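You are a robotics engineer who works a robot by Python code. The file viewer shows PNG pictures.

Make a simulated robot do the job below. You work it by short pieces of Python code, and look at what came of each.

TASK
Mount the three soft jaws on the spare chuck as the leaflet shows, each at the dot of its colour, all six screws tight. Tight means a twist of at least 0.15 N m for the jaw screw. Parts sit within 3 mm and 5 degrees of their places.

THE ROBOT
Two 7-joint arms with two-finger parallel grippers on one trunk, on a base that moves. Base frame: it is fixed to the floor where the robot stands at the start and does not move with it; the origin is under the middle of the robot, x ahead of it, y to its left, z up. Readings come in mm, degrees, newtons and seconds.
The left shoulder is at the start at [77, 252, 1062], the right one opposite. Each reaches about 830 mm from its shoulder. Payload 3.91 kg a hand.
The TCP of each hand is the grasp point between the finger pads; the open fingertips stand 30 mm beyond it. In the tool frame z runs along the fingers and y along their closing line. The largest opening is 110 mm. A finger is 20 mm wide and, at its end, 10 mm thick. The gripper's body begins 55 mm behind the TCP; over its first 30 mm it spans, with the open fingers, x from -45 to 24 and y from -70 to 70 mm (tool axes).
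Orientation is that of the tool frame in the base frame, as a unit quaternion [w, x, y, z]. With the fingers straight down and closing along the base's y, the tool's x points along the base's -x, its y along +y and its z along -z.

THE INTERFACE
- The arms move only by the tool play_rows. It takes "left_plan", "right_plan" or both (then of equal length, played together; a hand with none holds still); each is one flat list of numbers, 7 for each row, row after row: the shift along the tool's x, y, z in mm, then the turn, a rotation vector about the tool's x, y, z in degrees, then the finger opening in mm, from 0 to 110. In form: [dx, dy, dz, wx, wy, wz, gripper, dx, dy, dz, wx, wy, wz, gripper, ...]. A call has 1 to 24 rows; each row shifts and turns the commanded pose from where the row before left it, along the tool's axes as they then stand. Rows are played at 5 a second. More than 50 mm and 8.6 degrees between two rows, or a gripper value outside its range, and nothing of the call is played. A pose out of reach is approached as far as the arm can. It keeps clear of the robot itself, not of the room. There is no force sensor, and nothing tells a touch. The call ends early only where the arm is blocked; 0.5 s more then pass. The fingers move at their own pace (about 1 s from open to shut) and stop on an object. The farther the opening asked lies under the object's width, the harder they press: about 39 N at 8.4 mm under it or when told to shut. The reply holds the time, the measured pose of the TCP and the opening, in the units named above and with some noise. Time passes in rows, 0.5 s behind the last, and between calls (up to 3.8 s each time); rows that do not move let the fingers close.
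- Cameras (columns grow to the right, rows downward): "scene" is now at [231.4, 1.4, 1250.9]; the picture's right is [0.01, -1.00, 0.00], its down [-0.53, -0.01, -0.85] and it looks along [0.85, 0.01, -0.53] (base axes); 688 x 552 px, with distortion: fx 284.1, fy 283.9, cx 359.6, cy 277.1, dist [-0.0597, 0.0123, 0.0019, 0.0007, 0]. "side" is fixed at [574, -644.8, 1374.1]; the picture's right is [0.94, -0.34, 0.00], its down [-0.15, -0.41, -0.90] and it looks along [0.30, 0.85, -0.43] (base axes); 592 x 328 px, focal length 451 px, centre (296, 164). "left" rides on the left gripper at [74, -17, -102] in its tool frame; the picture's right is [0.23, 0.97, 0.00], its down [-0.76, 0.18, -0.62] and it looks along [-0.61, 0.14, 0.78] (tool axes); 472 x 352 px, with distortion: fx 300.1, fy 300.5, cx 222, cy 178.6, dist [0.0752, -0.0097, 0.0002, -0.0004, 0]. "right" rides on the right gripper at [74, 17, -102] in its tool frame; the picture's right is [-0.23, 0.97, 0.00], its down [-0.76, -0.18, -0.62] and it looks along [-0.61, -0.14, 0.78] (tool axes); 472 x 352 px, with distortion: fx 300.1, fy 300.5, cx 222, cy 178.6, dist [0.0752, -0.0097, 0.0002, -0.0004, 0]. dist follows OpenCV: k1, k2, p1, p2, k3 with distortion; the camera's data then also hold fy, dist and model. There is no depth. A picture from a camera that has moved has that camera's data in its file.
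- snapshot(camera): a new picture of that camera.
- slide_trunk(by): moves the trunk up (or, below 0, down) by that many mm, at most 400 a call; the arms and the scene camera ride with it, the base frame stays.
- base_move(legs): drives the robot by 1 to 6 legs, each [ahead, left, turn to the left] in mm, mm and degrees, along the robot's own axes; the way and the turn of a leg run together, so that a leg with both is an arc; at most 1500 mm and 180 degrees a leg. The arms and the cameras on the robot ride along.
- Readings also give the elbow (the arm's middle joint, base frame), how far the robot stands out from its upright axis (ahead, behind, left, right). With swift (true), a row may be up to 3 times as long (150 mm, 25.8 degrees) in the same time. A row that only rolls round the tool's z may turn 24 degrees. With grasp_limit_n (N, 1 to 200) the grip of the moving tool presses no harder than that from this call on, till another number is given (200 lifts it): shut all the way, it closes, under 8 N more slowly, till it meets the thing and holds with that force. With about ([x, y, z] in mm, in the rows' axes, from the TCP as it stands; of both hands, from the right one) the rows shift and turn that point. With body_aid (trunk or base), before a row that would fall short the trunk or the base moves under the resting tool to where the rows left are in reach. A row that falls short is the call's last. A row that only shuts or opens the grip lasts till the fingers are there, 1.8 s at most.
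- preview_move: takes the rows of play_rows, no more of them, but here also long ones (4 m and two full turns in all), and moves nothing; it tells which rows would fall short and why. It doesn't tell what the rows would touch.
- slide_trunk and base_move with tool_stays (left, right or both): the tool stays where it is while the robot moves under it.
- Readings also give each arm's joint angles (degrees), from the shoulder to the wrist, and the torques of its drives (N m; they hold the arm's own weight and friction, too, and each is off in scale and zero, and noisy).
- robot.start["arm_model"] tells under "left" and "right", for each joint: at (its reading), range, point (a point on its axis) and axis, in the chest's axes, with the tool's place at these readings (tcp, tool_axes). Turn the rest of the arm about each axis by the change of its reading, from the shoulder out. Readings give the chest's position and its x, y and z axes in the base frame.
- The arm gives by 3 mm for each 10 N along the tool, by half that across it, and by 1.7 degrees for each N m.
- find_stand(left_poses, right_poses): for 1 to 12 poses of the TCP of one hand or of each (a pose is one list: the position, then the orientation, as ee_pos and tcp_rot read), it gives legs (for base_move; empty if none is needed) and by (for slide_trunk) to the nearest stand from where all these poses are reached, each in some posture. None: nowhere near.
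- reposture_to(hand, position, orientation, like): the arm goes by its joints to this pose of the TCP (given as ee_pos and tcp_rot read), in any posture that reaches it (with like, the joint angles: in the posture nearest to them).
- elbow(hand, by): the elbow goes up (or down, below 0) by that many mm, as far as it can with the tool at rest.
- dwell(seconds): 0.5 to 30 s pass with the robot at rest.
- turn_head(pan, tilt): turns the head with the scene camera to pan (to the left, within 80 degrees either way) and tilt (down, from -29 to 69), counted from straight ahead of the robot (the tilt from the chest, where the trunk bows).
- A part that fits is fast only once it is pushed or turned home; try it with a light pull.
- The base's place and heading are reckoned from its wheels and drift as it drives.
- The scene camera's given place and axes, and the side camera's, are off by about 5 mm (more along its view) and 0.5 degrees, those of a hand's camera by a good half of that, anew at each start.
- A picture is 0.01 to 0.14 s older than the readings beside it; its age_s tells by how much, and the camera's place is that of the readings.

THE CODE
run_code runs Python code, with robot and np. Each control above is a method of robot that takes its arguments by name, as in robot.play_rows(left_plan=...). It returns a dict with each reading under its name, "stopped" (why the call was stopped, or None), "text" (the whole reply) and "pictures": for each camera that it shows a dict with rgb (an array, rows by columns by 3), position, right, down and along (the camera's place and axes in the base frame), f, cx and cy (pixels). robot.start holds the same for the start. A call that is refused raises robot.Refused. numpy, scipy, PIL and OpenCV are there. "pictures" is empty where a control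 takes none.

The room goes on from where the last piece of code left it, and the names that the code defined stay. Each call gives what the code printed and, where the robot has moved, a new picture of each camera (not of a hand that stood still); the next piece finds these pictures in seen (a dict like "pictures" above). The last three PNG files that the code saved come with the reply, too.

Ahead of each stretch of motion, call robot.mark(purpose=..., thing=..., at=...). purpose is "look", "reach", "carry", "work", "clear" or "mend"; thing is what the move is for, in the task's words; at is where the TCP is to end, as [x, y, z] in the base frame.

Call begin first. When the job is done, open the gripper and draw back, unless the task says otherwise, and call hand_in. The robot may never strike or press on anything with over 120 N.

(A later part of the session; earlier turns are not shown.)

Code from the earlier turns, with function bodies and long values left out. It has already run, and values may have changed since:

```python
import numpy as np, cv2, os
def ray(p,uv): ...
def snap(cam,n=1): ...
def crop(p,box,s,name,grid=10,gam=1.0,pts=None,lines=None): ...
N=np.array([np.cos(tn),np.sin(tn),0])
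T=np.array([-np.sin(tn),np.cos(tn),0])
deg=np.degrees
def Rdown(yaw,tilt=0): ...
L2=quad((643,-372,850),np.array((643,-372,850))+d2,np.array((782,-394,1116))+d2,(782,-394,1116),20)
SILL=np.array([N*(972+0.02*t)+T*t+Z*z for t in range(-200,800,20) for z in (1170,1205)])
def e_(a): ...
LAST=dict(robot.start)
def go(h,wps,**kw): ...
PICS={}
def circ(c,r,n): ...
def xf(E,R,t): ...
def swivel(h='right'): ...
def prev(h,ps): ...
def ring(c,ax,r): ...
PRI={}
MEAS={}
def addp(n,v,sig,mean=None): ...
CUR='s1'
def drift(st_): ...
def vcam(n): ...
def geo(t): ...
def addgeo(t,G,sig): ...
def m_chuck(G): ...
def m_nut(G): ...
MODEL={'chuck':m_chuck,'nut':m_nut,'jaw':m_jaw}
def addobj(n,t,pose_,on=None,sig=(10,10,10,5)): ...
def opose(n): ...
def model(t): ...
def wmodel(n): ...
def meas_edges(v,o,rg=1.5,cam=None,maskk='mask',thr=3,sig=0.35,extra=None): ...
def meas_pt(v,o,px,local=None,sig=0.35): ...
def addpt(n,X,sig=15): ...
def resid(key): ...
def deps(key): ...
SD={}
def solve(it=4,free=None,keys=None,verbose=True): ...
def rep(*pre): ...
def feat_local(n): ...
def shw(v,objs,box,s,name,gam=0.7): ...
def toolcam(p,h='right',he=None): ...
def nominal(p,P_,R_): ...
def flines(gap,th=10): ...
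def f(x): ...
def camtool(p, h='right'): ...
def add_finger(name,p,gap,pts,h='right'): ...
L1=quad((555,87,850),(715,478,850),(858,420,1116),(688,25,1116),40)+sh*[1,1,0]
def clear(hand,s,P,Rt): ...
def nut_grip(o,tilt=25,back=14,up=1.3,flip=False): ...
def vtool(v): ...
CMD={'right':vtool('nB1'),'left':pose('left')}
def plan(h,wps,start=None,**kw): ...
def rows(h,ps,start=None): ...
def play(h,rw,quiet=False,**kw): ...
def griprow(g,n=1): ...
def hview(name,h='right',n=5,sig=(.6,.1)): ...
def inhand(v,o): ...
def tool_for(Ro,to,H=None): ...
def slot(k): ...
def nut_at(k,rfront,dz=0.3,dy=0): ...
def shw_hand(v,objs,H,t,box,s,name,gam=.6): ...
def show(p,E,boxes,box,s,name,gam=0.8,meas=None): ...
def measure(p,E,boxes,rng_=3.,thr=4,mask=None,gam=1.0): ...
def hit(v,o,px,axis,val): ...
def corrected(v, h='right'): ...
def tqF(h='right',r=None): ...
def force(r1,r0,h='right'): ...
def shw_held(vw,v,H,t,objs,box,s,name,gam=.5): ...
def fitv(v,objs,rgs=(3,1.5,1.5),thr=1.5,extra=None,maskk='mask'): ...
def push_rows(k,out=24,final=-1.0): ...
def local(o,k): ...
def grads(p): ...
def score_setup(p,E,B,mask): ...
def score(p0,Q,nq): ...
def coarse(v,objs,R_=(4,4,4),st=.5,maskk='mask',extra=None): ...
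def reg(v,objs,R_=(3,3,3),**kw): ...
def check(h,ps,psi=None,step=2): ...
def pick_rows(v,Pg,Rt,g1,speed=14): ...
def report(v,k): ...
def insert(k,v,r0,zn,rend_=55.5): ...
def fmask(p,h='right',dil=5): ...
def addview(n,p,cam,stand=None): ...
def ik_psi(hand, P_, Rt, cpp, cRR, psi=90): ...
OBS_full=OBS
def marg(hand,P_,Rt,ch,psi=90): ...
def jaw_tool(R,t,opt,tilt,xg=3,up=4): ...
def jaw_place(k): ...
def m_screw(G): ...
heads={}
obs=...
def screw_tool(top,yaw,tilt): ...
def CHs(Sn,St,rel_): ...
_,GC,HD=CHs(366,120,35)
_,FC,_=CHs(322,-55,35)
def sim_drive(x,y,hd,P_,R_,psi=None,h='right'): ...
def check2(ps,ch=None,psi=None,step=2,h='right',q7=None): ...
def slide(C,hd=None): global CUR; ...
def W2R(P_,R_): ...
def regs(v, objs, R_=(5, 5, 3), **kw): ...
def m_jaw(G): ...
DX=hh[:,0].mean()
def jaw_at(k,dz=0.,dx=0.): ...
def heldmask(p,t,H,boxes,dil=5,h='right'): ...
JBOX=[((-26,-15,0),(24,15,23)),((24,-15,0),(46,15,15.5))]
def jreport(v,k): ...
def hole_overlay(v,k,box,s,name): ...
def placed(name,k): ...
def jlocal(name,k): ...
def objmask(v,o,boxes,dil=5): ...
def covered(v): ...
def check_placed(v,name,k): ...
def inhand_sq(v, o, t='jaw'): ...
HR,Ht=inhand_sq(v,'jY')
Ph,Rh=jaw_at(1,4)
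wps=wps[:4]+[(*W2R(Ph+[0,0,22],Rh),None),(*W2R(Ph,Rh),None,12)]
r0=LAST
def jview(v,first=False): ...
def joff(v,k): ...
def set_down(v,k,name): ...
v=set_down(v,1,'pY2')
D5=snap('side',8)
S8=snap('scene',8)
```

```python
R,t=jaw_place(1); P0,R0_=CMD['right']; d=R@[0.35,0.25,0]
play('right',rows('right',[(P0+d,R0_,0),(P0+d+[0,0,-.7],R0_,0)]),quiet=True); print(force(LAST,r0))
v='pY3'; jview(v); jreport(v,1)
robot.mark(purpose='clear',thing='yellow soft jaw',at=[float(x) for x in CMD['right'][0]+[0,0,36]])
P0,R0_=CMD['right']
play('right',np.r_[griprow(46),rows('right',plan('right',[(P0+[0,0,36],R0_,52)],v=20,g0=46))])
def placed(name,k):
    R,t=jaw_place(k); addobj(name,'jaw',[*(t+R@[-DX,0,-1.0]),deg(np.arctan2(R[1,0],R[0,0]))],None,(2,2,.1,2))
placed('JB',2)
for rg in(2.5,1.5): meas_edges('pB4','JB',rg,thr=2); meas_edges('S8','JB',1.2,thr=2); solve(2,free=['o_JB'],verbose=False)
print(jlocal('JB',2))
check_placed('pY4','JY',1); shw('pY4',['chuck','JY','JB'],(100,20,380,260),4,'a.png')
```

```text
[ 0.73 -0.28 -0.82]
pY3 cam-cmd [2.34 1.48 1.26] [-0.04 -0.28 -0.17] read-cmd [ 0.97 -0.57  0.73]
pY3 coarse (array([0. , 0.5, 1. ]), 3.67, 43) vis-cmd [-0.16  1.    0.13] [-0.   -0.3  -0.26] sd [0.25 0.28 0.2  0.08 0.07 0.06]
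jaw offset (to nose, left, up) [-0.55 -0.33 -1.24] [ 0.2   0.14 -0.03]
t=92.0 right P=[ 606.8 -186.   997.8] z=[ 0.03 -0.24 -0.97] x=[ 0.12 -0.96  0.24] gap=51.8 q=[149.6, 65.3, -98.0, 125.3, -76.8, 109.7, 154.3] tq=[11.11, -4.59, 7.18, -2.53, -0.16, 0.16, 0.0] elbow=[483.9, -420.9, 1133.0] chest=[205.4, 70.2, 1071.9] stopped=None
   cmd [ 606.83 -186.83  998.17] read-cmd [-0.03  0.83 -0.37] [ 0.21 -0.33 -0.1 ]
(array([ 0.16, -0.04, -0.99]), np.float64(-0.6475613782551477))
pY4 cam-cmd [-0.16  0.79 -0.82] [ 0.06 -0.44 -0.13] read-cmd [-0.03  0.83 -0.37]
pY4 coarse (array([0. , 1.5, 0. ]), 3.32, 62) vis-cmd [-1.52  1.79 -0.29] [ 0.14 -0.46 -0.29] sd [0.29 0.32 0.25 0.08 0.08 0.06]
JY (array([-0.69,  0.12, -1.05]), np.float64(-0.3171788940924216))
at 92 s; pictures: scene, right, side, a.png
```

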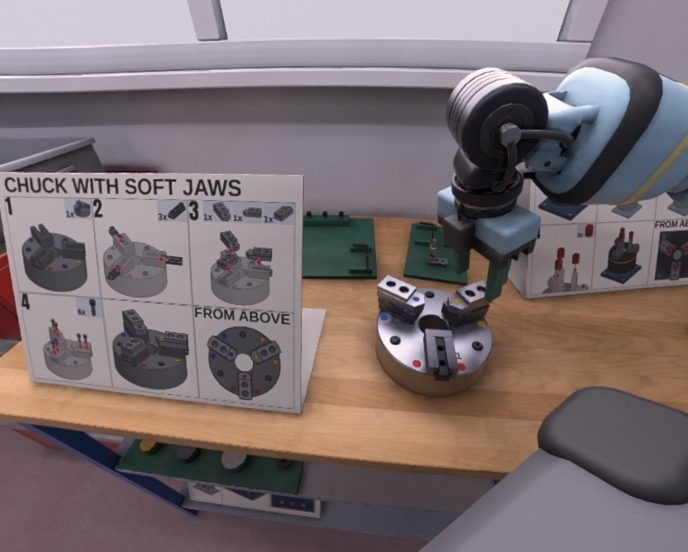

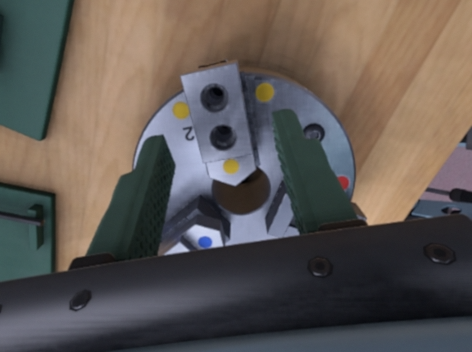

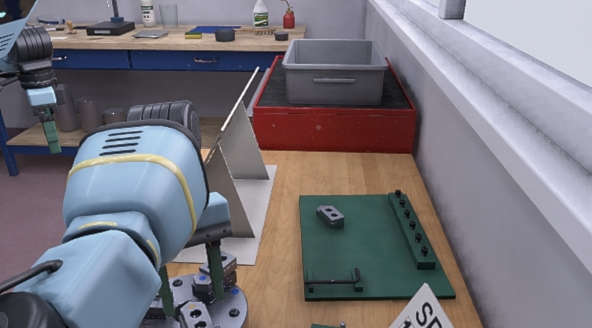

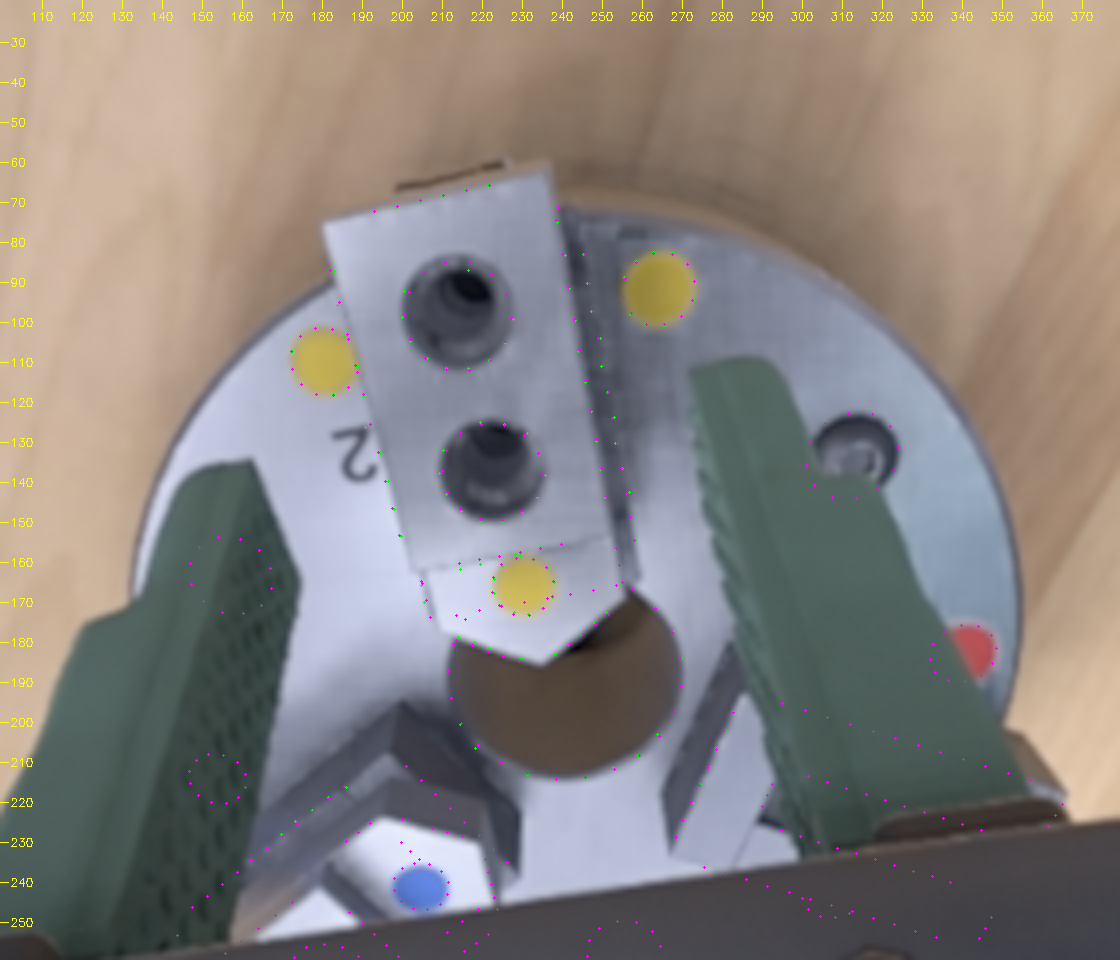

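```python
Pg,Rt=jaw_tool(*opose('jR'),1,8,6,5.5); Ph=Pg+[0,0,36]
def base_now():
    R,t=drift(CUR); b=LAST['robot x, y, heading']; return R@np.array([b[0],b[1],0])+t
dG=GC-base_now(); print(dG)
wps=[((690,-195,1005),Rdown(-200,0),50),((780,-130,985),Rdown(-125,8),48),(*W2R(Ph-dG+[0,0,6],Rt),48)]
ps=plan('right',wps,blend=35,w=8.5,acc=1.5); check2(ps,psi=85); prev('right',ps)
sim_drive(GC[0],GC[1],HD,*ps[-1][:2],psi=85);
```

```text
[109.6  144.12   0.  ]
[ 611. -187.  999.] [ 158   65 -108  124  -76  106  149] [148. 130.] 
[ 632. -189. 1000.] [ 160   65 -110  121  -76  102  128] [155. 131.] 
[ 654. -191. 1002.] [ 160   65 -112  116  -76   99  107] [163. 126.] 
[ 676. -194. 1004.] [ 159   65 -112  110  -74   97   86] [156. 116.] 
[ 697. -190. 1003.] [ 156   62 -110  104  -73   97   66] [141. 124.] 
[ 717. -175.  999.] [ 150   58 -106   98  -73   98   49] [135. 112.] 
[ 737. -161.  995.] [ 146   53 -102   92  -75  100   32] [135. 104.] 
[ 757. -146.  990.] [ 142   48 -100   86  -77  102   14] [135. 100.] 
[ 777. -131.  985.] [140  43 -98  80 -79 103  -4] [123. 100.] 
[ 788. -104.  969.] [137  39 -97  78 -82 102 -20] [95. 85.] 
[798. -74. 951.] [134  35 -96  76 -85 100 -34] [67. 64.] 
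[804. -55. 939.] [132  33 -96  74 -87  98 -44] [51. 54.] 
23 rows: every row is in reach
[804. -55. 939.] [51. 54.]
[826. -26. 939.] [43. 62.]
[848.   4. 939.] [40. 71.]
[869.  33. 939.] [41. 79.]
[891.  62. 939.] [46. 88.]
[913.  92. 939.] [50. 96.]
at 92 s; pictures: scene, side
```

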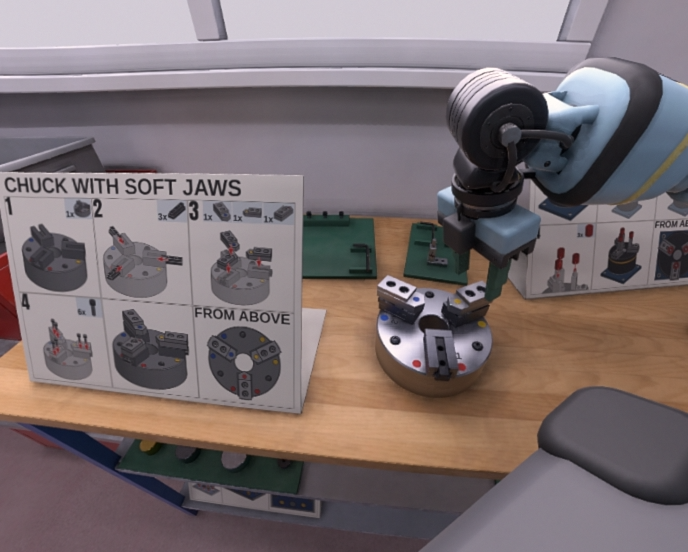

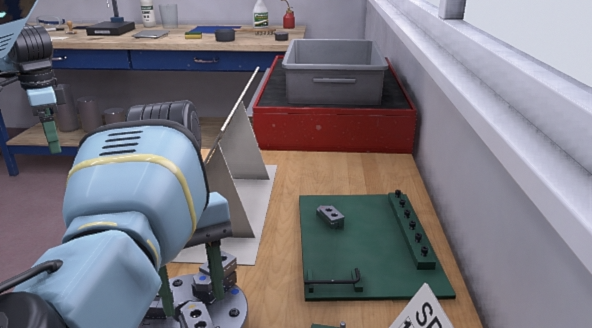

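```python
robot.mark(purpose='reach',thing='red soft jaw',at=[float(x) for x in Pg])
play('right',rows('right',ps)); print(swivel())
slide(GC)
v='jR1'; p=hview(v); regs(v,['jR'])
shw(v,['jR'],(60,0,400,260),3,'a.png',.6)
```

```text
t=96.9 right P=[804.6 -55.8 940.7] z=[ 0.02 -0.13 -0.99] x=[-0.12  0.98 -0.13] gap=48.7 q=[132.0, 32.5, -95.1, 73.9, -87.7, 97.8, -44.0] tq=[20.12, -1.25, 8.16, -1.0, -0.16, -0.06, -0.01] elbow=[595.2, -256.2, 1110.9] chest=[205.4, 71.4, 1072.4] stopped=None
   cmd [804.06 -54.84 938.56] read-cmd [ 0.54 -0.96  2.14] [ 0.3  -0.22 -0.28]
85.0
[255.2, 203.0, 12.5] None head pan, tilt: [-29.9, 40.1]
t=98.9 right P=[917.6  94.2 939.3] z=[ 0.02 -0.14 -0.99] x=[-0.12  0.98 -0.14] gap=48.7 q=[132.0, 32.3, -95.2, 73.7, -87.8, 98.0, -43.9] tq=[20.69, -0.79, 8.02, -1.45, -0.09, 0.06, -0.06] elbow=[708.7, -113.3, 1114.1] chest=[317.0, 215.9, 1073.6] stopped=None
jR1 cam-cmd [ 0.38 -0.77  0.32] [ 0.24 -0.2  -0.15] read-cmd [-0.38  0.77  0.74]
jR1 coarse (array([-2. ,  0. ,  0.5]), 6.08, 88) drift [-2.43  0.28 -0.08] vis-cmd [-2.72 -0.56  0.49] [ 0.32 -0.16 -0.2 ]
at 99 s; pictures: scene, right, left, side, a.png
```

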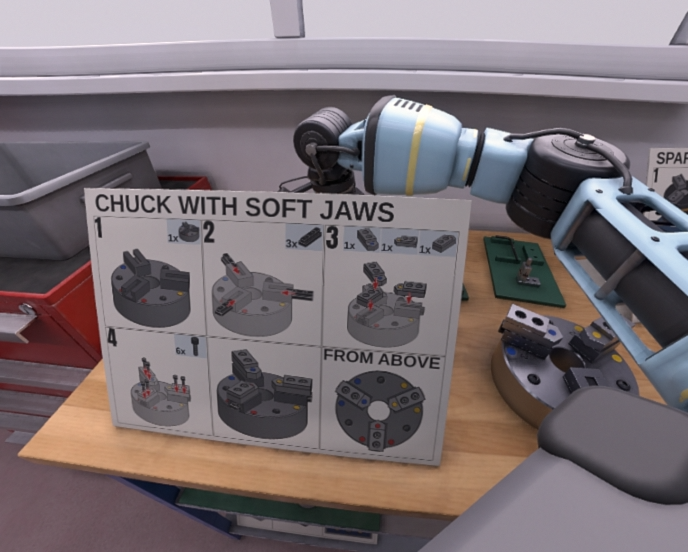

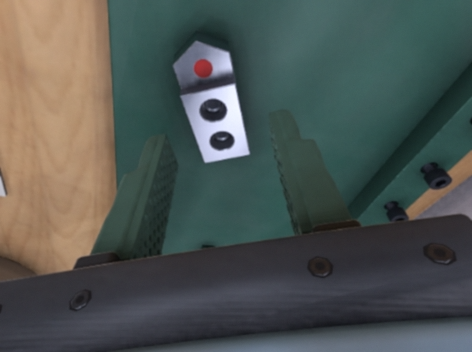

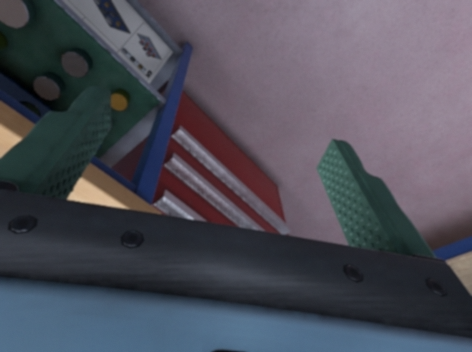

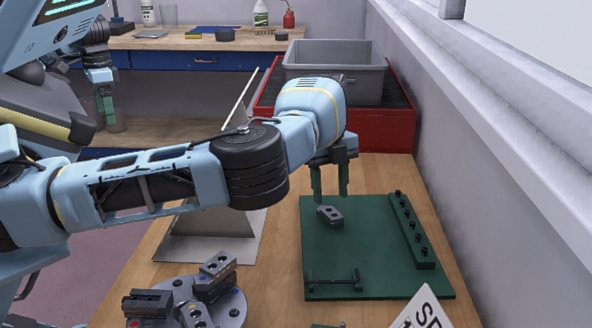

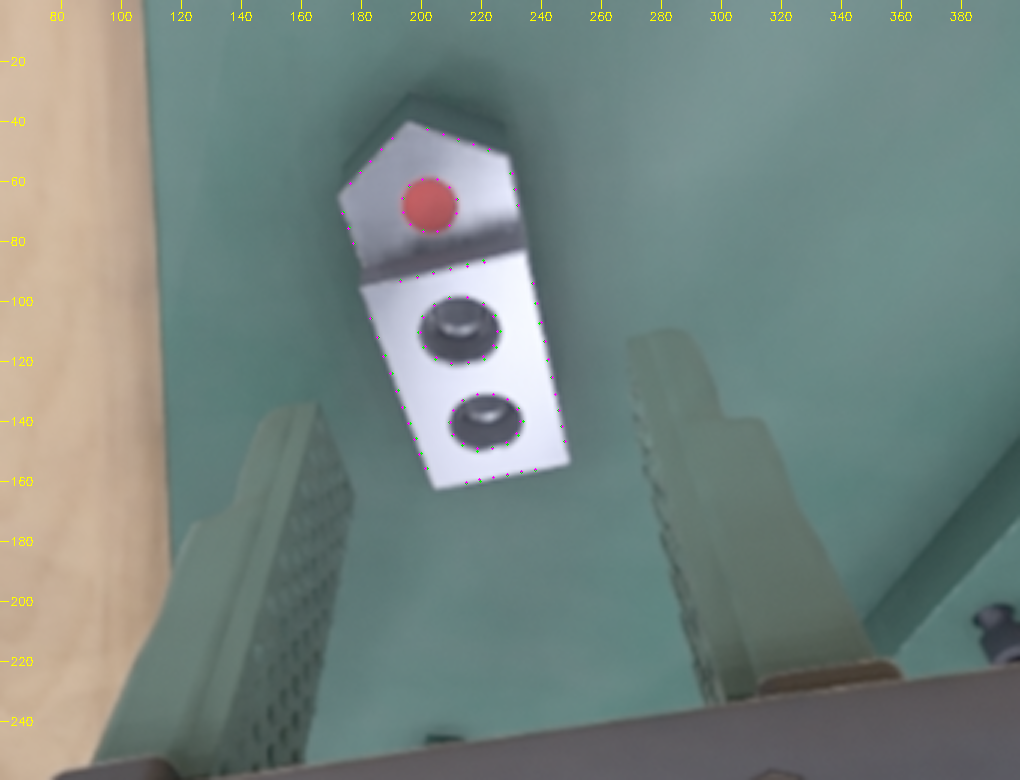

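```python
play('right',pick_rows('jR1',Pg,Rt,41,16))
v='jR2'; p=hview(v); reg(v,['jR']); print(*inhand(v,'jR'))
HR,Ht=inhand_sq(v,'jR'); print(HR,Ht); del MEAS[(v,'jR')]
E,B=model('jaw'); show(toolcam(p),xf(E,HR,Ht),[],(140,20,320,220),6,'a.png',.7)
P0,R0_=CMD['right']; P1=P0+[0,-6,45]
Pd,Rd,chF=sim_drive(FC[0],FC[1],HD,P1,R0_)
Ph,Rh=jaw_at(0,3)
wps=[((760,-135,990),Rdown(-115,8),None),((630,-135,1012),Rdown(-170,8),None),(Ph+[0,0,38],Rh,None),(Ph,Rh,None,14)]
ps=plan('right',wps,start=(Pd,Rd),blend=22); check2(ps,chF)
```

```text
t=100.6 right P=[915.5  89.7 897.4] z=[ 0.02 -0.15 -0.99] x=[-0.12  0.98 -0.15] gap=29.6 q=[128.3, 33.3, -96.3, 75.7, -90.1, 94.5, -42.7] tq=[20.65, -0.75, 8.12, -1.09, -0.13, 0.06, -0.04] elbow=[709.6, -120.7, 1092.5] chest=[316.8, 215.7, 1073.7] stopped=None
   cmd [915.26  89.47 896.07] read-cmd [0.24 0.23 1.33] [-0.13 -0.33 -0.17]
jR2 cam-cmd [ 0.84 -0.87  0.24] [-0.05 -0.35 -0.15] read-cmd [0.24 0.23 1.33]
jR2 coarse (array([-0.5,  0. ,  0.5]), 5.17, 71) vis-cmd [-2.75 -1.11  0.19] [-0.02 -0.31 -0.27] sd [0.21 0.23 0.18 0.09 0.09 0.09]
[[ 0.99 -0.   -0.15]
 [-0.   -1.    0.  ]
 [-0.15 -0.   -0.99]] [-4.26  0.04 37.31]
[[ 0.99  0.   -0.15]
 [ 0.   -1.    0.  ]
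 [-0.15 -0.   -0.99]] [-4.21  0.05 37.23]
[915.  83. 941.] [ 56. 102.]
[894.  55. 941.] [51. 93.]
[872.  27. 941.] [46. 85.]
[851.  -2. 941.] [45. 76.]
[829. -30. 941.] [48. 68.]
[808. -59. 941.] [56. 59.]
[805. -63. 944.] [133  35 -96  76 -87  99 -42] [59. 60.] 
[786. -94. 964.] [136  40 -97  81 -84 101 -29] [84. 70.] 
[ 761. -130.  987.] [141  46 -99  87 -79 103 -14] [113.  94.] 
[ 724. -135.  996.] [ 144   51 -100   95  -75  104    7] [111.  88.] 
[ 686. -135. 1003.] [ 148   54 -102  103  -70  103   27] [112.  81.] 
[ 648. -135. 1009.] [ 152   58 -103  110  -65  101   48] [121.  83.] 
[ 608. -128. 1010.] [ 155   61 -105  118  -62   98   69] [130.  87.] 
[ 568. -117. 1006.] [ 158   63 -105  127  -59   94   91] [142.  95.] 
[ 549. -111.  990.] [ 156   64 -104  132  -60   91  102] [146.  98.] 
[ 548. -111.  966.] [ 152   65 -104  133  -64   89  102] [140.  95.]
at 101 s; pictures: scene, right, side, a.png
```

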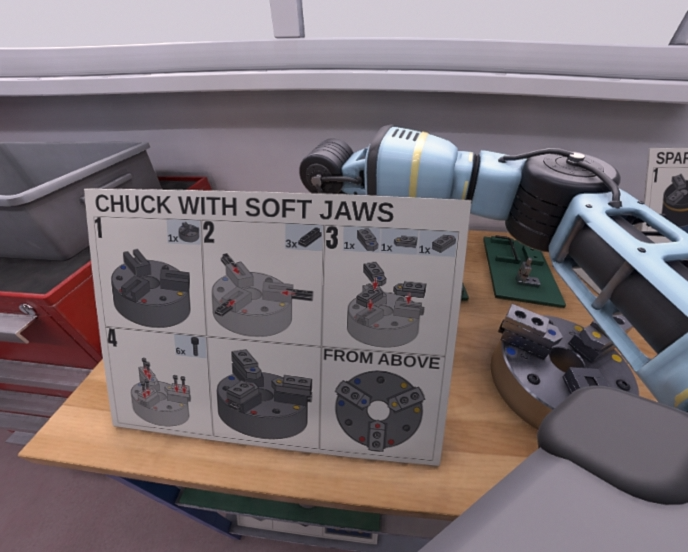

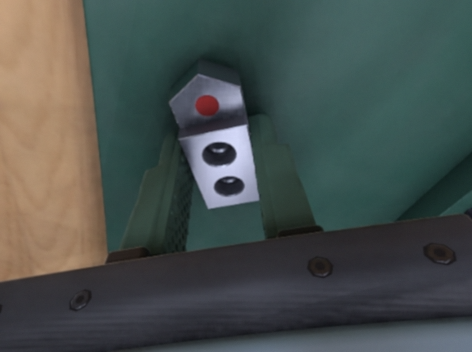

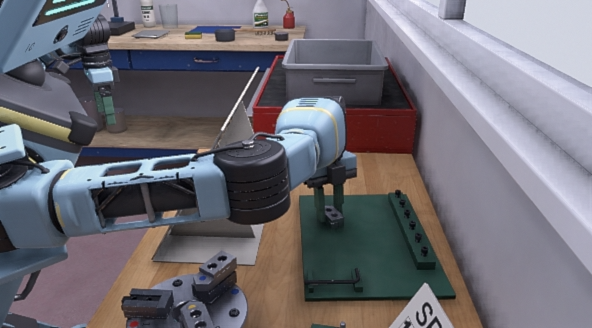

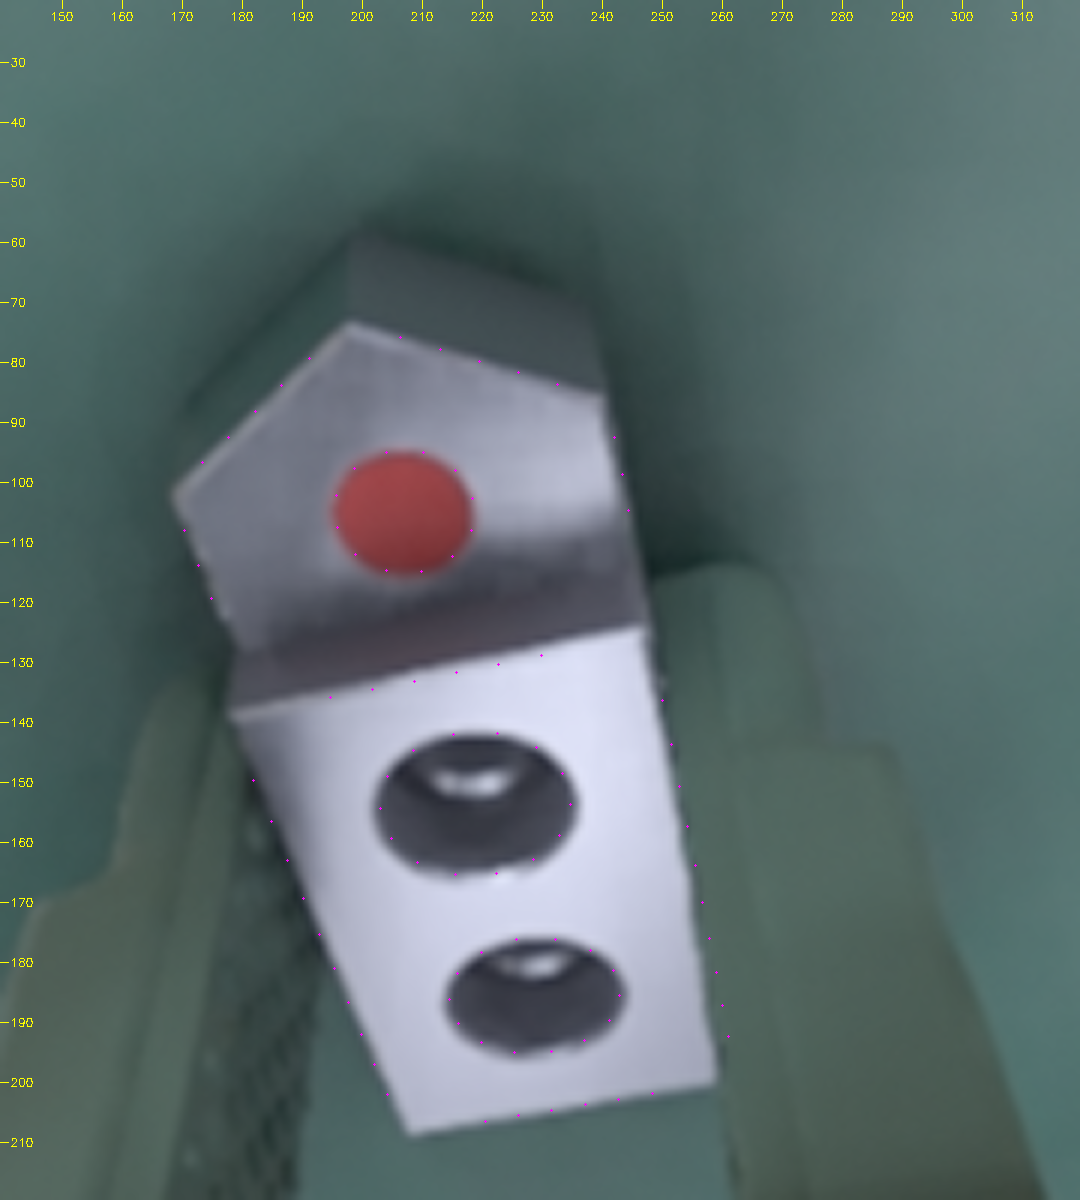

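```python
robot.mark(purpose='carry',thing='red soft jaw',at=[float(x) for x in jaw_at(0,-1)[0]])
go('right',[(P0+[0,0,20],R0_,None),(P1,R0_,None)],v=22,blend=10,quiet=True)
slide(FC)
wps=[((760,-135,990),Rdown(-115,8),None),((630,-135,1012),Rdown(-170,8),None),(*W2R(Ph+[0,0,38],Rh),None),(*W2R(Ph,Rh),None,14)]
go('right',wps,blend=22); r0=LAST
v='pR1'; p=jview(v,True); jreport(v,0)
shw_hand(v,['chuck'],(HR,Ht),'jaw',(60,0,380,250),3.6,'a.png',.7)
```

```text
[153.8, 57.1, 12.6] None head pan, tilt: [-29.9, 40.1]
t=104.1 right P=[809.  -59.  942.1] z=[ 0.02 -0.14 -0.99] x=[-0.13  0.98 -0.15] gap=29.6 q=[132.0, 33.7, -94.6, 75.1, -88.2, 99.0, -44.0] tq=[21.05, -0.47, 8.5, -0.88, -0.14, -0.06, -0.01] elbow=[600.4, -260.8, 1108.9] chest=[211.3, 71.0, 1073.8] stopped=None
t=108.3 right P=[ 550.8 -111.7  965.8] z=[-0.13  0.05 -0.99] x=[ 0.91 -0.38 -0.14] gap=29.6 q=[146.3, 65.0, -97.5, 133.2, -65.0, 91.8, 103.8] tq=[10.79, -2.76, 7.18, -2.25, 0.02, -0.18, 0.01] elbow=[498.5, -419.2, 1125.2] chest=[212.7, 70.0, 1072.0] stopped=None
   cmd [ 550.87 -110.56  966.31] read-cmd [-0.07 -1.14 -0.51] [-0.31 -0.21  0.15]
pR1 cam-cmd [ 0.36 -1.16 -0.59] [-0.34 -0.22  0.3 ] read-cmd [-0.07 -1.14 -0.51]
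pR1 coarse (array([-1. ,  0.5,  0. ]), 5.1, 50) drift [-2.05  2.1  -0.19] vis-cmd [-2.52  0.15 -0.47] [-0.33 -0.18  0.07]
jaw offset (to nose, left, up) [0.39 0.21 2.48] [-0.24 -0.29  0.15]
at 108 s; pictures: scene, right, left, side, a.png
```

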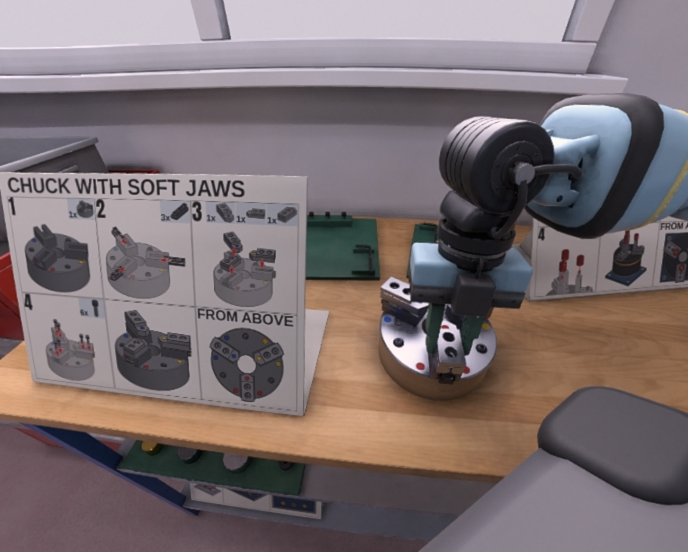

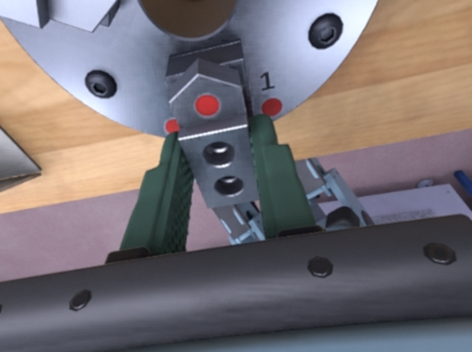

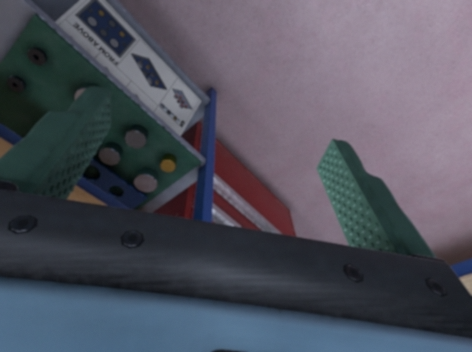

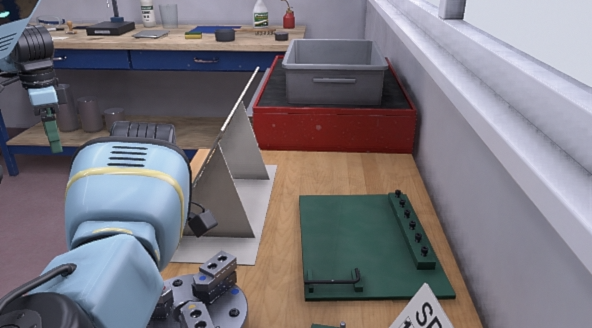

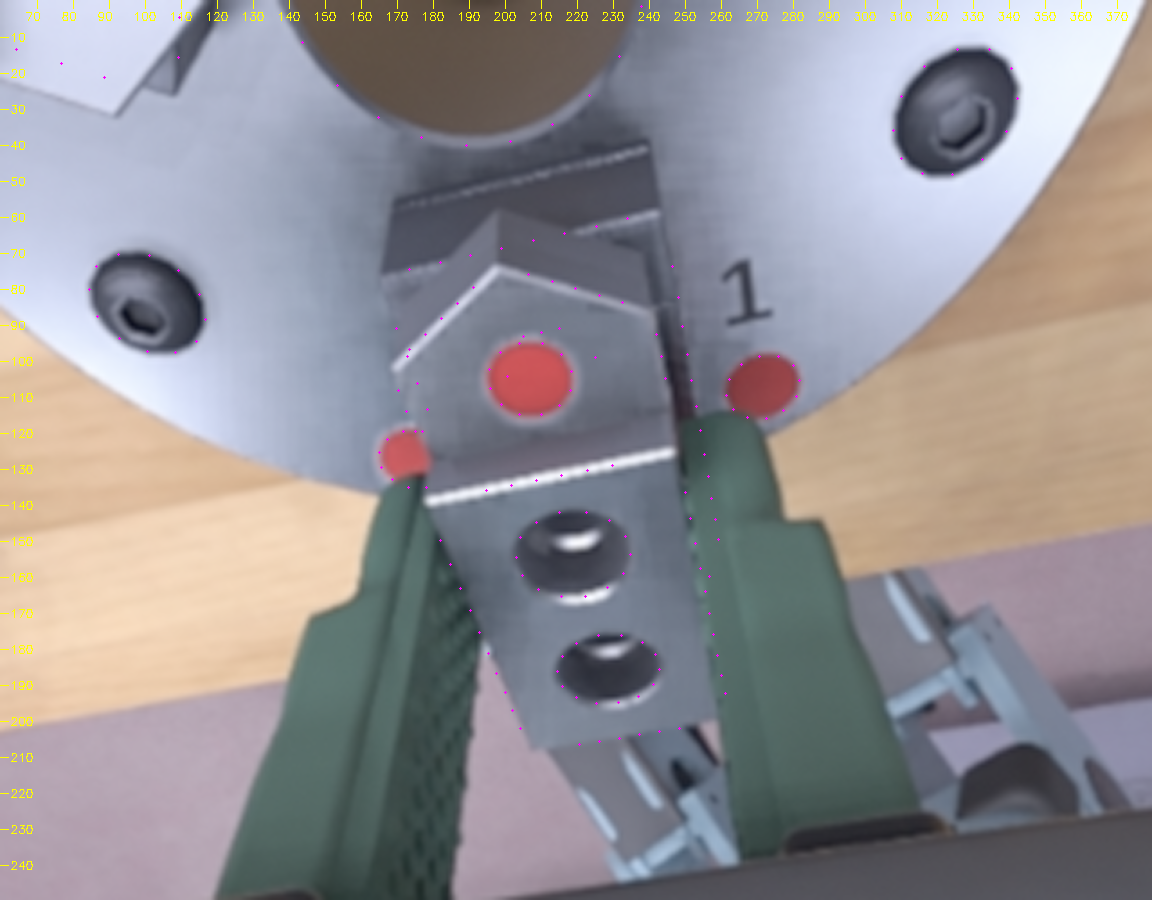

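```python
o=joff(v,0); R,t=jaw_place(0); P0,R0_=CMD['right']; d=R@[-o[0],-o[1],0]
play('right',rows('right',[(P0+d+[0,0,-1.3],R0_,0),(P0+d+[0,0,-2.8],R0_,0),(P0+d+[0,0,-o[2]-1.5],R0_,0)])); print(force(LAST,r0))
v='pR2'; jview(v); jreport(v,0)
o=joff(v,0)
if np.abs(o[:2]).max()<0.6:
    robot.mark(purpose='clear',thing='red soft jaw',at=[float(x) for x in CMD['right'][0]+[0,0,40]])
    P0,R0_=CMD['right']
    play('right',np.r_[griprow(46),rows('right',plan('right',[(P0+[0,0,40],R0_,50)],v=20,g0=46))])
    check_placed('pR4','JR',0); shw('pR4',['chuck','JY','JB','JR'],(60,0,380,240),3.6,'a.png')
```

```text
t=109.1 right P=[ 550.3 -110.9  963.3] z=[-0.13  0.05 -0.99] x=[ 0.91 -0.38 -0.14] gap=29.6 q=[145.9, 65.1, -97.7, 133.3, -65.4, 91.4, 103.8] tq=[10.25, -3.07, 6.98, -2.37, 0.08, -0.14, -0.06] elbow=[499.9, -419.3, 1127.0] chest=[212.6, 70.0, 1072.0] stopped=None
   cmd [ 550.43 -110.6   962.33] read-cmd [-0.13 -0.3   0.97] [-0.18 -0.12  0.14]
[ 0.36  0.9  -1.64]
pR2 cam-cmd [ 1.22 -1.2   0.47] [-0.21 -0.17  0.3 ] read-cmd [-0.13 -0.3   0.97]
pR2 coarse (array([0., 0., 0.]), 5.19, 49) vis-cmd [-2.27  0.19  0.31] [-0.23 -0.12  0.1 ] sd [0.24 0.24 0.16 0.09 0.08 0.05]
jaw offset (to nose, left, up) [ 0.16  0.18 -0.71] [-0.16 -0.2   0.18]
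t=111.1 right P=[ 550.3 -110.9 1001.8] z=[-0.13  0.06 -0.99] x=[ 0.91 -0.38 -0.14] gap=49.6 q=[149.8, 64.0, -95.2, 130.8, -60.0, 95.0, 104.1] tq=[10.49, -4.22, 7.12, -2.93, 0.13, -0.08, -0.05] elbow=[496.1, -416.0, 1139.0] chest=[210.8, 70.6, 1073.6] stopped=None
   cmd [ 550.43 -110.6  1002.33] read-cmd [-0.13 -0.3  -0.53] [-0.06 -0.03 -0.09]
pR4 cam-cmd [ 0.53 -0.82 -0.26] [-0.23 -0.26 -0.03] read-cmd [-0.13 -0.3  -0.53]
pR4 coarse (array([ 0. ,  0.5, -0.5]), 4.66, 54) vis-cmd [-2.61  0.42 -0.08] [-0.19 -0.21 -0.23] sd [0.27 0.3  0.23 0.08 0.07 0.06]
JR (array([ 0.03,  0.19, -1.01]), np.float64(0.007408437862665096))
at 111 s; pictures: scene, right, side, a.png
```

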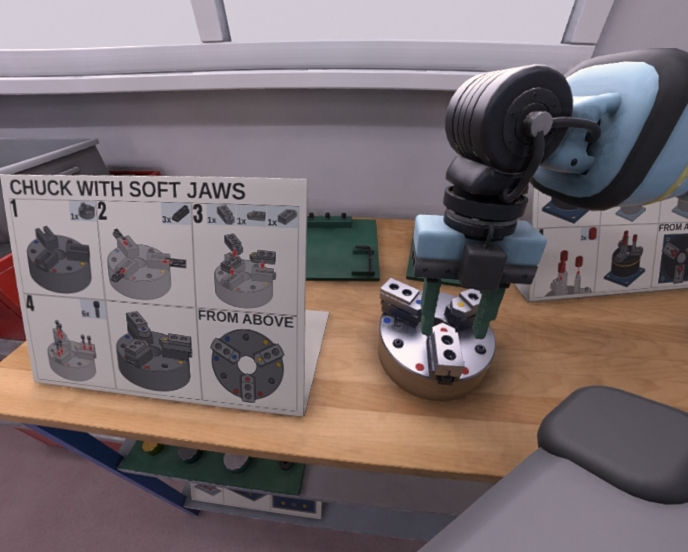

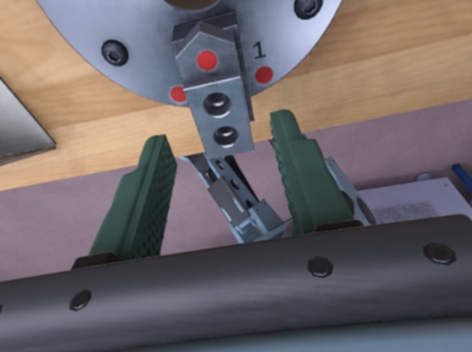

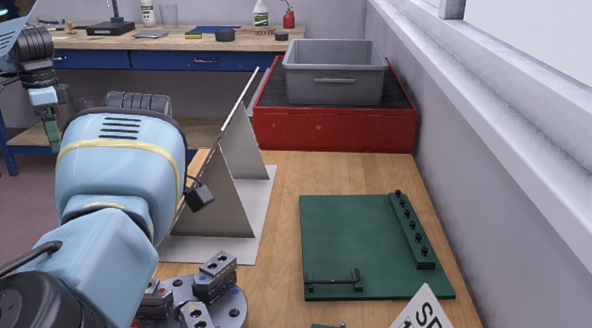

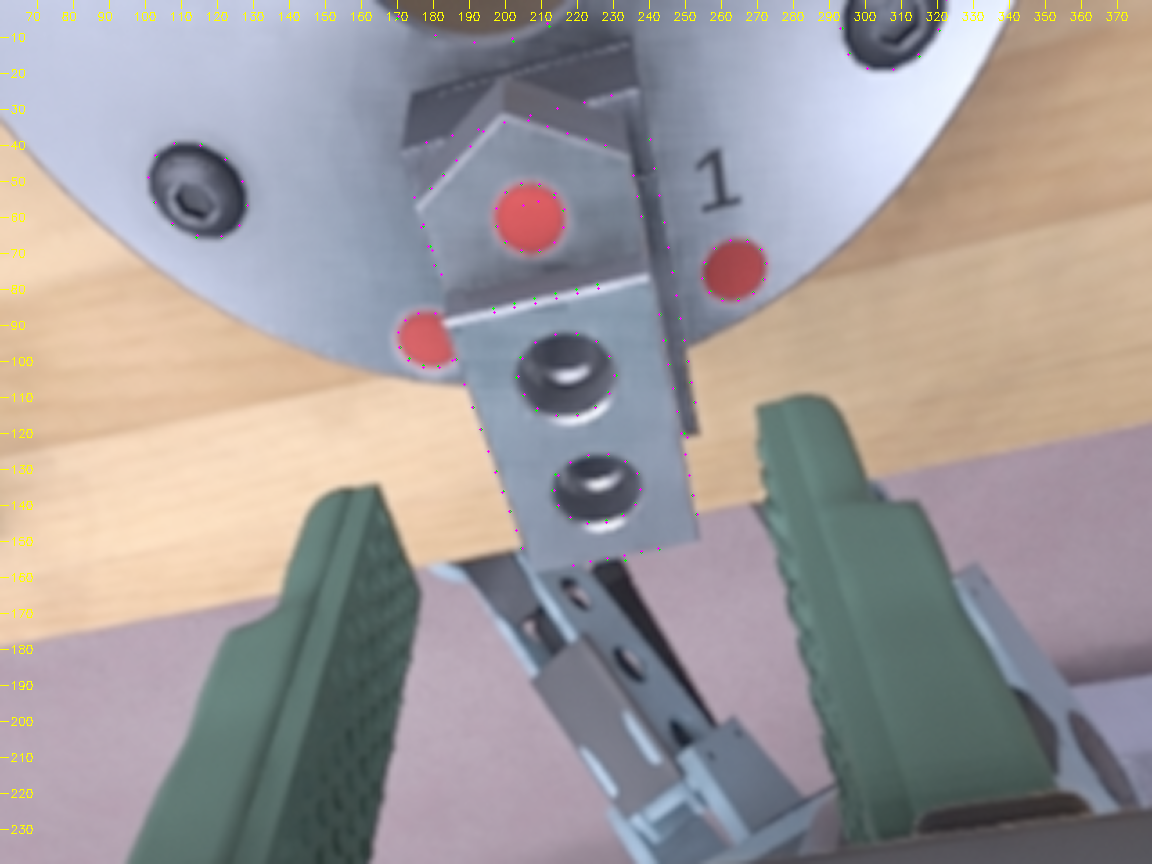

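```python
sobs={1:[('jB1',(276.3,22.3)),('D0',(397.3,191.5))],2:[('jB1',(324.5,96.7)),('jB2',(351.3,97)),('D0',(402,201.3))],3:[('jB1',(368,162)),('nC1',(233.3,202)),('D0',(406.8,211.8))],4:obs[4],5:[('m1',(292.3,214.7)),('nC1',(112,193.5)),('D0',(418,235.2))],6:obs[6]}
addp('headz',[890.],5); addgeo('screw',dict(hr=6.5),1); MODEL['screw']=lambda G:(circ((0,0,0),G['hr'],24),[])
for k,o in sobs.items():
    addobj('sc%d'%k,'screw',[*heads[k][:2],0,0],'headz',(10,10,.03,1e-3))
    for a_,b_ in o: meas_pt(a_,'sc%d'%k,b_,(0,0,0),.7)
solve(3); rep('he_r','o_sc','headz','matz','o_c','o_J','g_j','s')
heads={k:opose('sc%d'%k)[1] for k in sobs}
JN={0:'JR',1:'JY',2:'JB'}
def hole(k,outer):
    R,t=opose(JN[k]); return R@[DX+(-11 if outer else 11),0,geo('jaw')['H']]+t
def screw_tool(top,pdir,tilt=30,off=4,below=12.3):
    # fingers point toward pdir, camera on the upper side; lower finger corner 'below' under the head's top
    Rt=Rdown(pdir+180,-tilt); corner=np.array(top,float)-e_(pdir)*off-[0,0,below]; return corner-Rt@[-10,0,30],Rt
print(screw_tool(heads[6],0))
OBS=np.r_[L1[(L1@T)<480],L2[(L2@T)>-250],SILL]
for Sn,St in [(322,-55),(345,-55),(345,-30),(360,-60),(360,-30),(365,0)]:
    ch,c,hd=CHs(Sn,St,35)
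    for tl in(30,36):
        pk=[max((round(min(marg('right',*screw_tool(heads[s]+[0,0,dz],y,tl),ch) for dz in(0,28))),y) for y in range(-10,31,10)) for s in(6,5,4)]
        pt=[max((round(marg('right',*screw_tool(hole(k,o)+[0,0,30],y,tl),ch)),y) for y in range(40,181,10)) for k in(2,1,0) for o in(1,0)]
        print(Sn,St,tl,pk,pt)
```

```text
median px 0.203 last step 0.111
he_right [-0.08 -3.62  0.86  0.34  0.4  -0.27] +- [0.14 0.17 0.22 0.04 0.04 0.04]
s0 [ 0.94 -1.31  0.04] +- [0.52 0.76 0.08]
s1 [ 0.  0. -0.] +- [0. 0. 0.]
matz [860.] +- [0.25]
o_chuck [ 599.57 -132.56  905.53  157.17] +- [0.19 0.19 0.21 0.05]
g_jaw {'xr': 25.97, 'xf': 23.47, 'w': 15.08, 'H': 22.9, 'hs': 10.94, 'cr': 7.17, 'xd': 31.8, 'hn': 15.28, 'dr': 4.8, 'xs': 36.86, 'xn': 45.91} +- [0.05 0.05 0.02 0.16 0.03 0.02 0.05 0.16 0.02 0.09 0.1 ]
s2 [-0.25 -0.49 -0.17] +- [0.68 1.66 0.12]
s3 [-0.91  1.11 -0.09] +- [0.29 0.44 0.04]
o_JB [ 651.72  -92.83  926.07 -143.48] +- [0.21 0.21 0.09 0.17]
o_JY [ 607.71 -198.57  926.07   96.88] +- [0.22 0.22 0.1  0.16]
s4 [-2.5   0.44 -0.13] +- [0.74 1.53 0.13]
s5 [-2.07  1.97 -0.19] +- [0.5  0.67 0.07]
o_JR [ 539.3  -106.98  926.12  -22.87] +- [0.24 0.23 0.1  0.13]
headz [890.47] +- [0.43]
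o_sc1 [1081.63  100.17   -0.      0.  ] +- [0.52 0.51 0.03 0.  ]
o_sc2 [1068.57   60.01   -0.      0.  ] +- [0.51 0.5  0.03 0.  ]
o_sc3 [1055.51   19.9     0.      0.  ] +- [0.54 0.47 0.03 0.  ]
o_sc4 [1041.96  -19.78   -0.      0.  ] +- [1.23 0.71 0.03 0.  ]
o_sc5 [1029.62  -59.46   -0.      0.  ] +- [0.92 0.5  0.03 0.  ]
o_sc6 [1016.75  -99.14    0.      0.  ] +- [0.82 0.54 0.03 0.  ]
(array([1006.41,  -99.14,  909.15]), array([[ 0.87, -0.  ,  0.5 ],
       [-0.  , -1.  , -0.  ],
       [ 0.5 ,  0.  , -0.87]]))
322 -55 30 [(1, 10), (-50, 30), (-50, 30)] [(20, 110), (22, 130), (10, 150), (12, 150), (19, 160), (17, 160)]
322 -55 36 [(10, 10), (3, 10), (-50, 30)] [(23, 130), (21, 130), (9, 140), (11, 140), (18, 160), (17, 150)]
345 -55 30 [(10, 10), (3, 10), (-50, 30)] [(19, 130), (22, 140), (10, 150), (12, 150), (18, 170), (19, 160)]
345 -55 36 [(15, 10), (11, 10), (3, 10)] [(23, 130), (22, 140), (10, 150), (12, 150), (20, 160), (18, 160)]
345 -30 30 [(14, 0), (9, 10), (-2, 10)] [(19, 130), (20, 140), (7, 160), (9, 160), (17, 170), (15, 160)]
345 -30 36 [(15, 10), (15, 10), (9, 20)] [(21, 140), (19, 140), (7, 150), (9, 150), (15, 170), (16, 160)]
360 -60 30 [(13, 10), (7, 20), (-50, 30)] [(19, 130), (24, 140), (10, 150), (12, 150), (18, 170), (20, 160)]
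360 -60 36 [(15, 10), (14, 10), (7, 20)] [(23, 130), (23, 140), (10, 150), (12, 150), (19, 160), (20, 160)]
360 -30 30 [(14, 0), (13, 10), (6, 20)] [(19, 130), (19, 140), (8, 160), (10, 160), (15, 170), (16, 170)]
360 -30 36 [(15, 10), (15, 20), (13, 20)] [(22, 140), (19, 140), (6, 150), (8, 160), (17, 170), (15, 160)]
365 0 30 [(14, 0), (14, 10), (13, 10)] [(18, 140), (17, 150), (3, 170), (5, 170), (12, 180), (13, 170)]
365 0 36 [(15, 10), (15, 20), (16, -10)] [(17, 140), (16, 150), (4, 160), (6, 160), (13, 170), (13, 170)]
at 111 s; pictures: none, as the robot has not moved
```

```python
for Sn,St in [(366,-70),(366,-50),(366,-30),(366,0),(366,15),(366,30),(366,45)]:
    ch,c,hd=CHs(Sn,St,35)
    for tl in(34,38,42,46):
        ss=(6,5,4) if St<-10 else (3,2,1)
        pk=[max((round(min(marg('right',*screw_tool(heads[s]+[0,0,dz],y,tl),ch) for dz in(0,30))),y) for y in range(0,41,5)) for s in ss]
        pt=[max((round(min(marg('right',*screw_tool(hole(k,o)+[0,0,dz],y,tl),ch) for dz in(12,36))),y) for y in range(100,201,10)) for k in(2,1,0) for o in(1,0)]
        print(Sn,St,tl,pk,'B',pt[:2],'Y',pt[2:4],'R',pt[4:])
```

```text
366 -70 34 [(13, 20), (12, 15), (4, 20)] B [(21, 130), (24, 140)] Y [(10, 150), (12, 150)] R [(19, 170), (21, 160)]
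366 -70 38 [(15, 5), (15, 10), (9, 25)] B [(24, 130), (24, 140)] Y [(10, 150), (13, 150)] R [(19, 170), (21, 160)]
366 -70 42 [(17, 0), (17, 5), (13, 20)] B [(24, 140), (24, 140)] Y [(11, 150), (13, 150)] R [(21, 160), (20, 160)]
366 -70 46 [(19, 10), (20, 5), (16, 20)] B [(21, 140), (20, 140)] Y [(7, 150), (12, 150)] R [(22, 160), (20, 160)]
366 -50 34 [(13, 20), (14, 5), (9, 20)] B [(21, 130), (21, 140)] Y [(7, 160), (10, 160)] R [(17, 170), (18, 160)]
366 -50 38 [(15, 5), (15, 10), (13, 20)] B [(22, 140), (21, 140)] Y [(7, 150), (9, 150)] R [(18, 170), (18, 160)]
366 -50 42 [(17, 0), (17, 5), (16, 20)] B [(23, 140), (21, 140)] Y [(8, 150), (10, 150)] R [(18, 160), (18, 160)]
366 -50 46 [(19, 10), (20, 5), (19, 20)] B [(22, 140), (21, 140)] Y [(8, 150), (10, 150)] R [(18, 160), (18, 160)]
366 -30 34 [(13, 20), (14, 5), (13, 10)] B [(20, 140), (18, 150)] Y [(6, 160), (8, 160)] R [(15, 170), (15, 170)]
366 -30 38 [(15, 5), (15, 10), (15, 20)] B [(21, 140), (18, 140)] Y [(5, 160), (7, 160)] R [(17, 170), (15, 160)]
366 -30 42 [(17, 0), (17, 5), (18, 5)] B [(21, 140), (17, 140)] Y [(5, 150), (7, 150)] R [(16, 170), (15, 160)]
366 -30 46 [(19, 10), (20, 5), (20, 10)] B [(21, 140), (17, 140)] Y [(5, 150), (7, 150)] R [(15, 170), (15, 160)]
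366 0 34 [(11, 20), (2, 15), (-50, 40)] B [(17, 140), (16, 150)] Y [(1, 170), (5, 160)] R [(12, 180), (13, 170)]
366 0 38 [(15, 20), (8, 20), (-50, 40)] B [(16, 140), (16, 150)] Y [(3, 160), (5, 160)] R [(13, 170), (13, 170)]
366 0 42 [(18, 10), (12, 20), (3, 20)] B [(16, 140), (15, 150)] Y [(1, 160), (3, 160)] R [(13, 170), (11, 170)]
366 0 46 [(20, 15), (15, 25), (8, 25)] B [(16, 140), (14, 150)] Y [(2, 150), (3, 150)] R [(13, 170), (10, 170)]
366 15 34 [(14, 15), (7, 15), (-50, 40)] B [(16, 150), (14, 150)] Y [(0, 170), (2, 170)] R [(11, 180), (10, 170)]
366 15 38 [(16, 10), (11, 20), (1, 20)] B [(15, 150), (14, 150)] Y [(-2, 170), (4, 160)] R [(10, 180), (11, 170)]
366 15 42 [(19, 0), (15, 15), (7, 25)] B [(14, 150), (14, 150)] Y [(0, 160), (2, 160)] R [(11, 170), (10, 170)]
366 15 46 [(21, 5), (17, 25), (11, 25)] B [(14, 140), (13, 150)] Y [(-2, 160), (1, 160)] R [(11, 170), (9, 170)]
366 30 34 [(14, 20), (10, 20), (-3, 15)] B [(15, 150), (12, 150)] Y [(-4, 180), (0, 170)] R [(10, 180), (8, 180)]
366 30 38 [(16, 10), (14, 15), (6, 20)] B [(14, 150), (12, 150)] Y [(-3, 170), (-1, 170)] R [(9, 180), (8, 170)]
366 30 42 [(19, 0), (17, 20), (11, 20)] B [(13, 150), (12, 150)] Y [(-4, 160), (1, 160)] R [(8, 180), (8, 170)]
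366 30 46 [(22, 0), (19, 20), (14, 20)] B [(12, 150), (12, 150)] Y [(-3, 160), (-1, 160)] R [(8, 170), (8, 170)]
366 45 34 [(14, 20), (12, 25), (4, 20)] B [(13, 150), (10, 160)] Y [(-8, 190), (-3, 180)] R [(8, 180), (7, 180)]
366 45 38 [(16, 10), (16, 15), (10, 20)] B [(13, 150), (10, 150)] Y [(-7, 180), (-2, 170)] R [(8, 180), (6, 180)]
366 45 42 [(19, 0), (18, 15), (13, 25)] B [(12, 150), (10, 150)] Y [(-6, 170), (-4, 170)] R [(7, 180), (6, 170)]
366 45 46 [(22, 0), (21, 10), (16, 25)] B [(11, 150), (10, 150)] Y [(-5, 160), (-2, 160)] R [(6, 180), (6, 170)]
at 111 s; pictures: none, as the robot has not moved
```

```python
OBS=OBS_full
def on_axis(v,px,X):
    p=vcam(v); d=ray(p,px)[0]; s=((np.array(X)-p['position'])[:2]@d[:2])/(d[:2]@d[:2]); return p['position']+s*d
print('rack top',on_axis('nC1',(35.7,166.3),heads[6]),on_axis('nC1',(113.3,173.5),heads[5]),'head top',on_axis('nC1',(32.3,188.5),heads[6]),'head bottom',on_axis('nC1',(34,176.5),heads[6]))
chA,AC,_=CHs(366,-55,35); chB,BC,_=CHs(366,35,35); print(AC,BC,434-AC@N)
TL=40
Pd,Rd,ch_=sim_drive(AC[0],AC[1],HD,*CMD['right'])
Pg,Rt=screw_tool(heads[6],5,TL)
wps=[((720,-140,1005),Rdown(-190,-15),36),((900,-125,975),Rdown(-177,-36),28),(Pg+[-6,0,34],Rt,26),(Pg+[0,0,22],Rt,26,15)]
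ps=plan('right',wps,start=(Pd,Rd),blend=25); check2(ps,ch_,psi=85)
```

```text
rack top [1016.42  -99.75  876.21] [1029.59  -59.6   876.2 ] head top [1016.75  -99.15  890.66] head bottom [1016.54  -99.53  882.99]
[188.39  43.15   0.  ] [222.68 126.36   0.  ] 276.2719710275421
[ 550. -111. 1002.] [149.  99.]
[ 557. -113. 1002.] [147.  96.]
[ 564. -116. 1002.] [145.  94.]
[ 571. -119. 1002.] [144.  92.]
[ 578. -122. 1002.] [142.  90.]
[ 585. -124. 1002.] [141.  89.]
[ 595. -125. 1003.] [ 157   63 -104  130  -60   93  100] [139.  86.] 
[ 657. -133. 1004.] [ 155   61 -103  124  -72   94   90] [128.  72.] 
[ 739. -138. 1002.] [ 150   59 -102  117  -89   91   78] [117.  76.] 
[ 823. -131.  988.] [ 143   55 -101  106 -101   81   67] [113.  95.] 
[ 906. -123.  972.] [ 136   50  -99   93 -111   70   57] [100.  67.] 
[ 979. -105.  947.] [ 130   41  -97   75 -113   61   49] [83. 48.] 
[1001. -101.  930.] [ 127   38  -96   68 -113   58   46] [82. 46.]
at 111 s; pictures: none, as the robot has not moved
```

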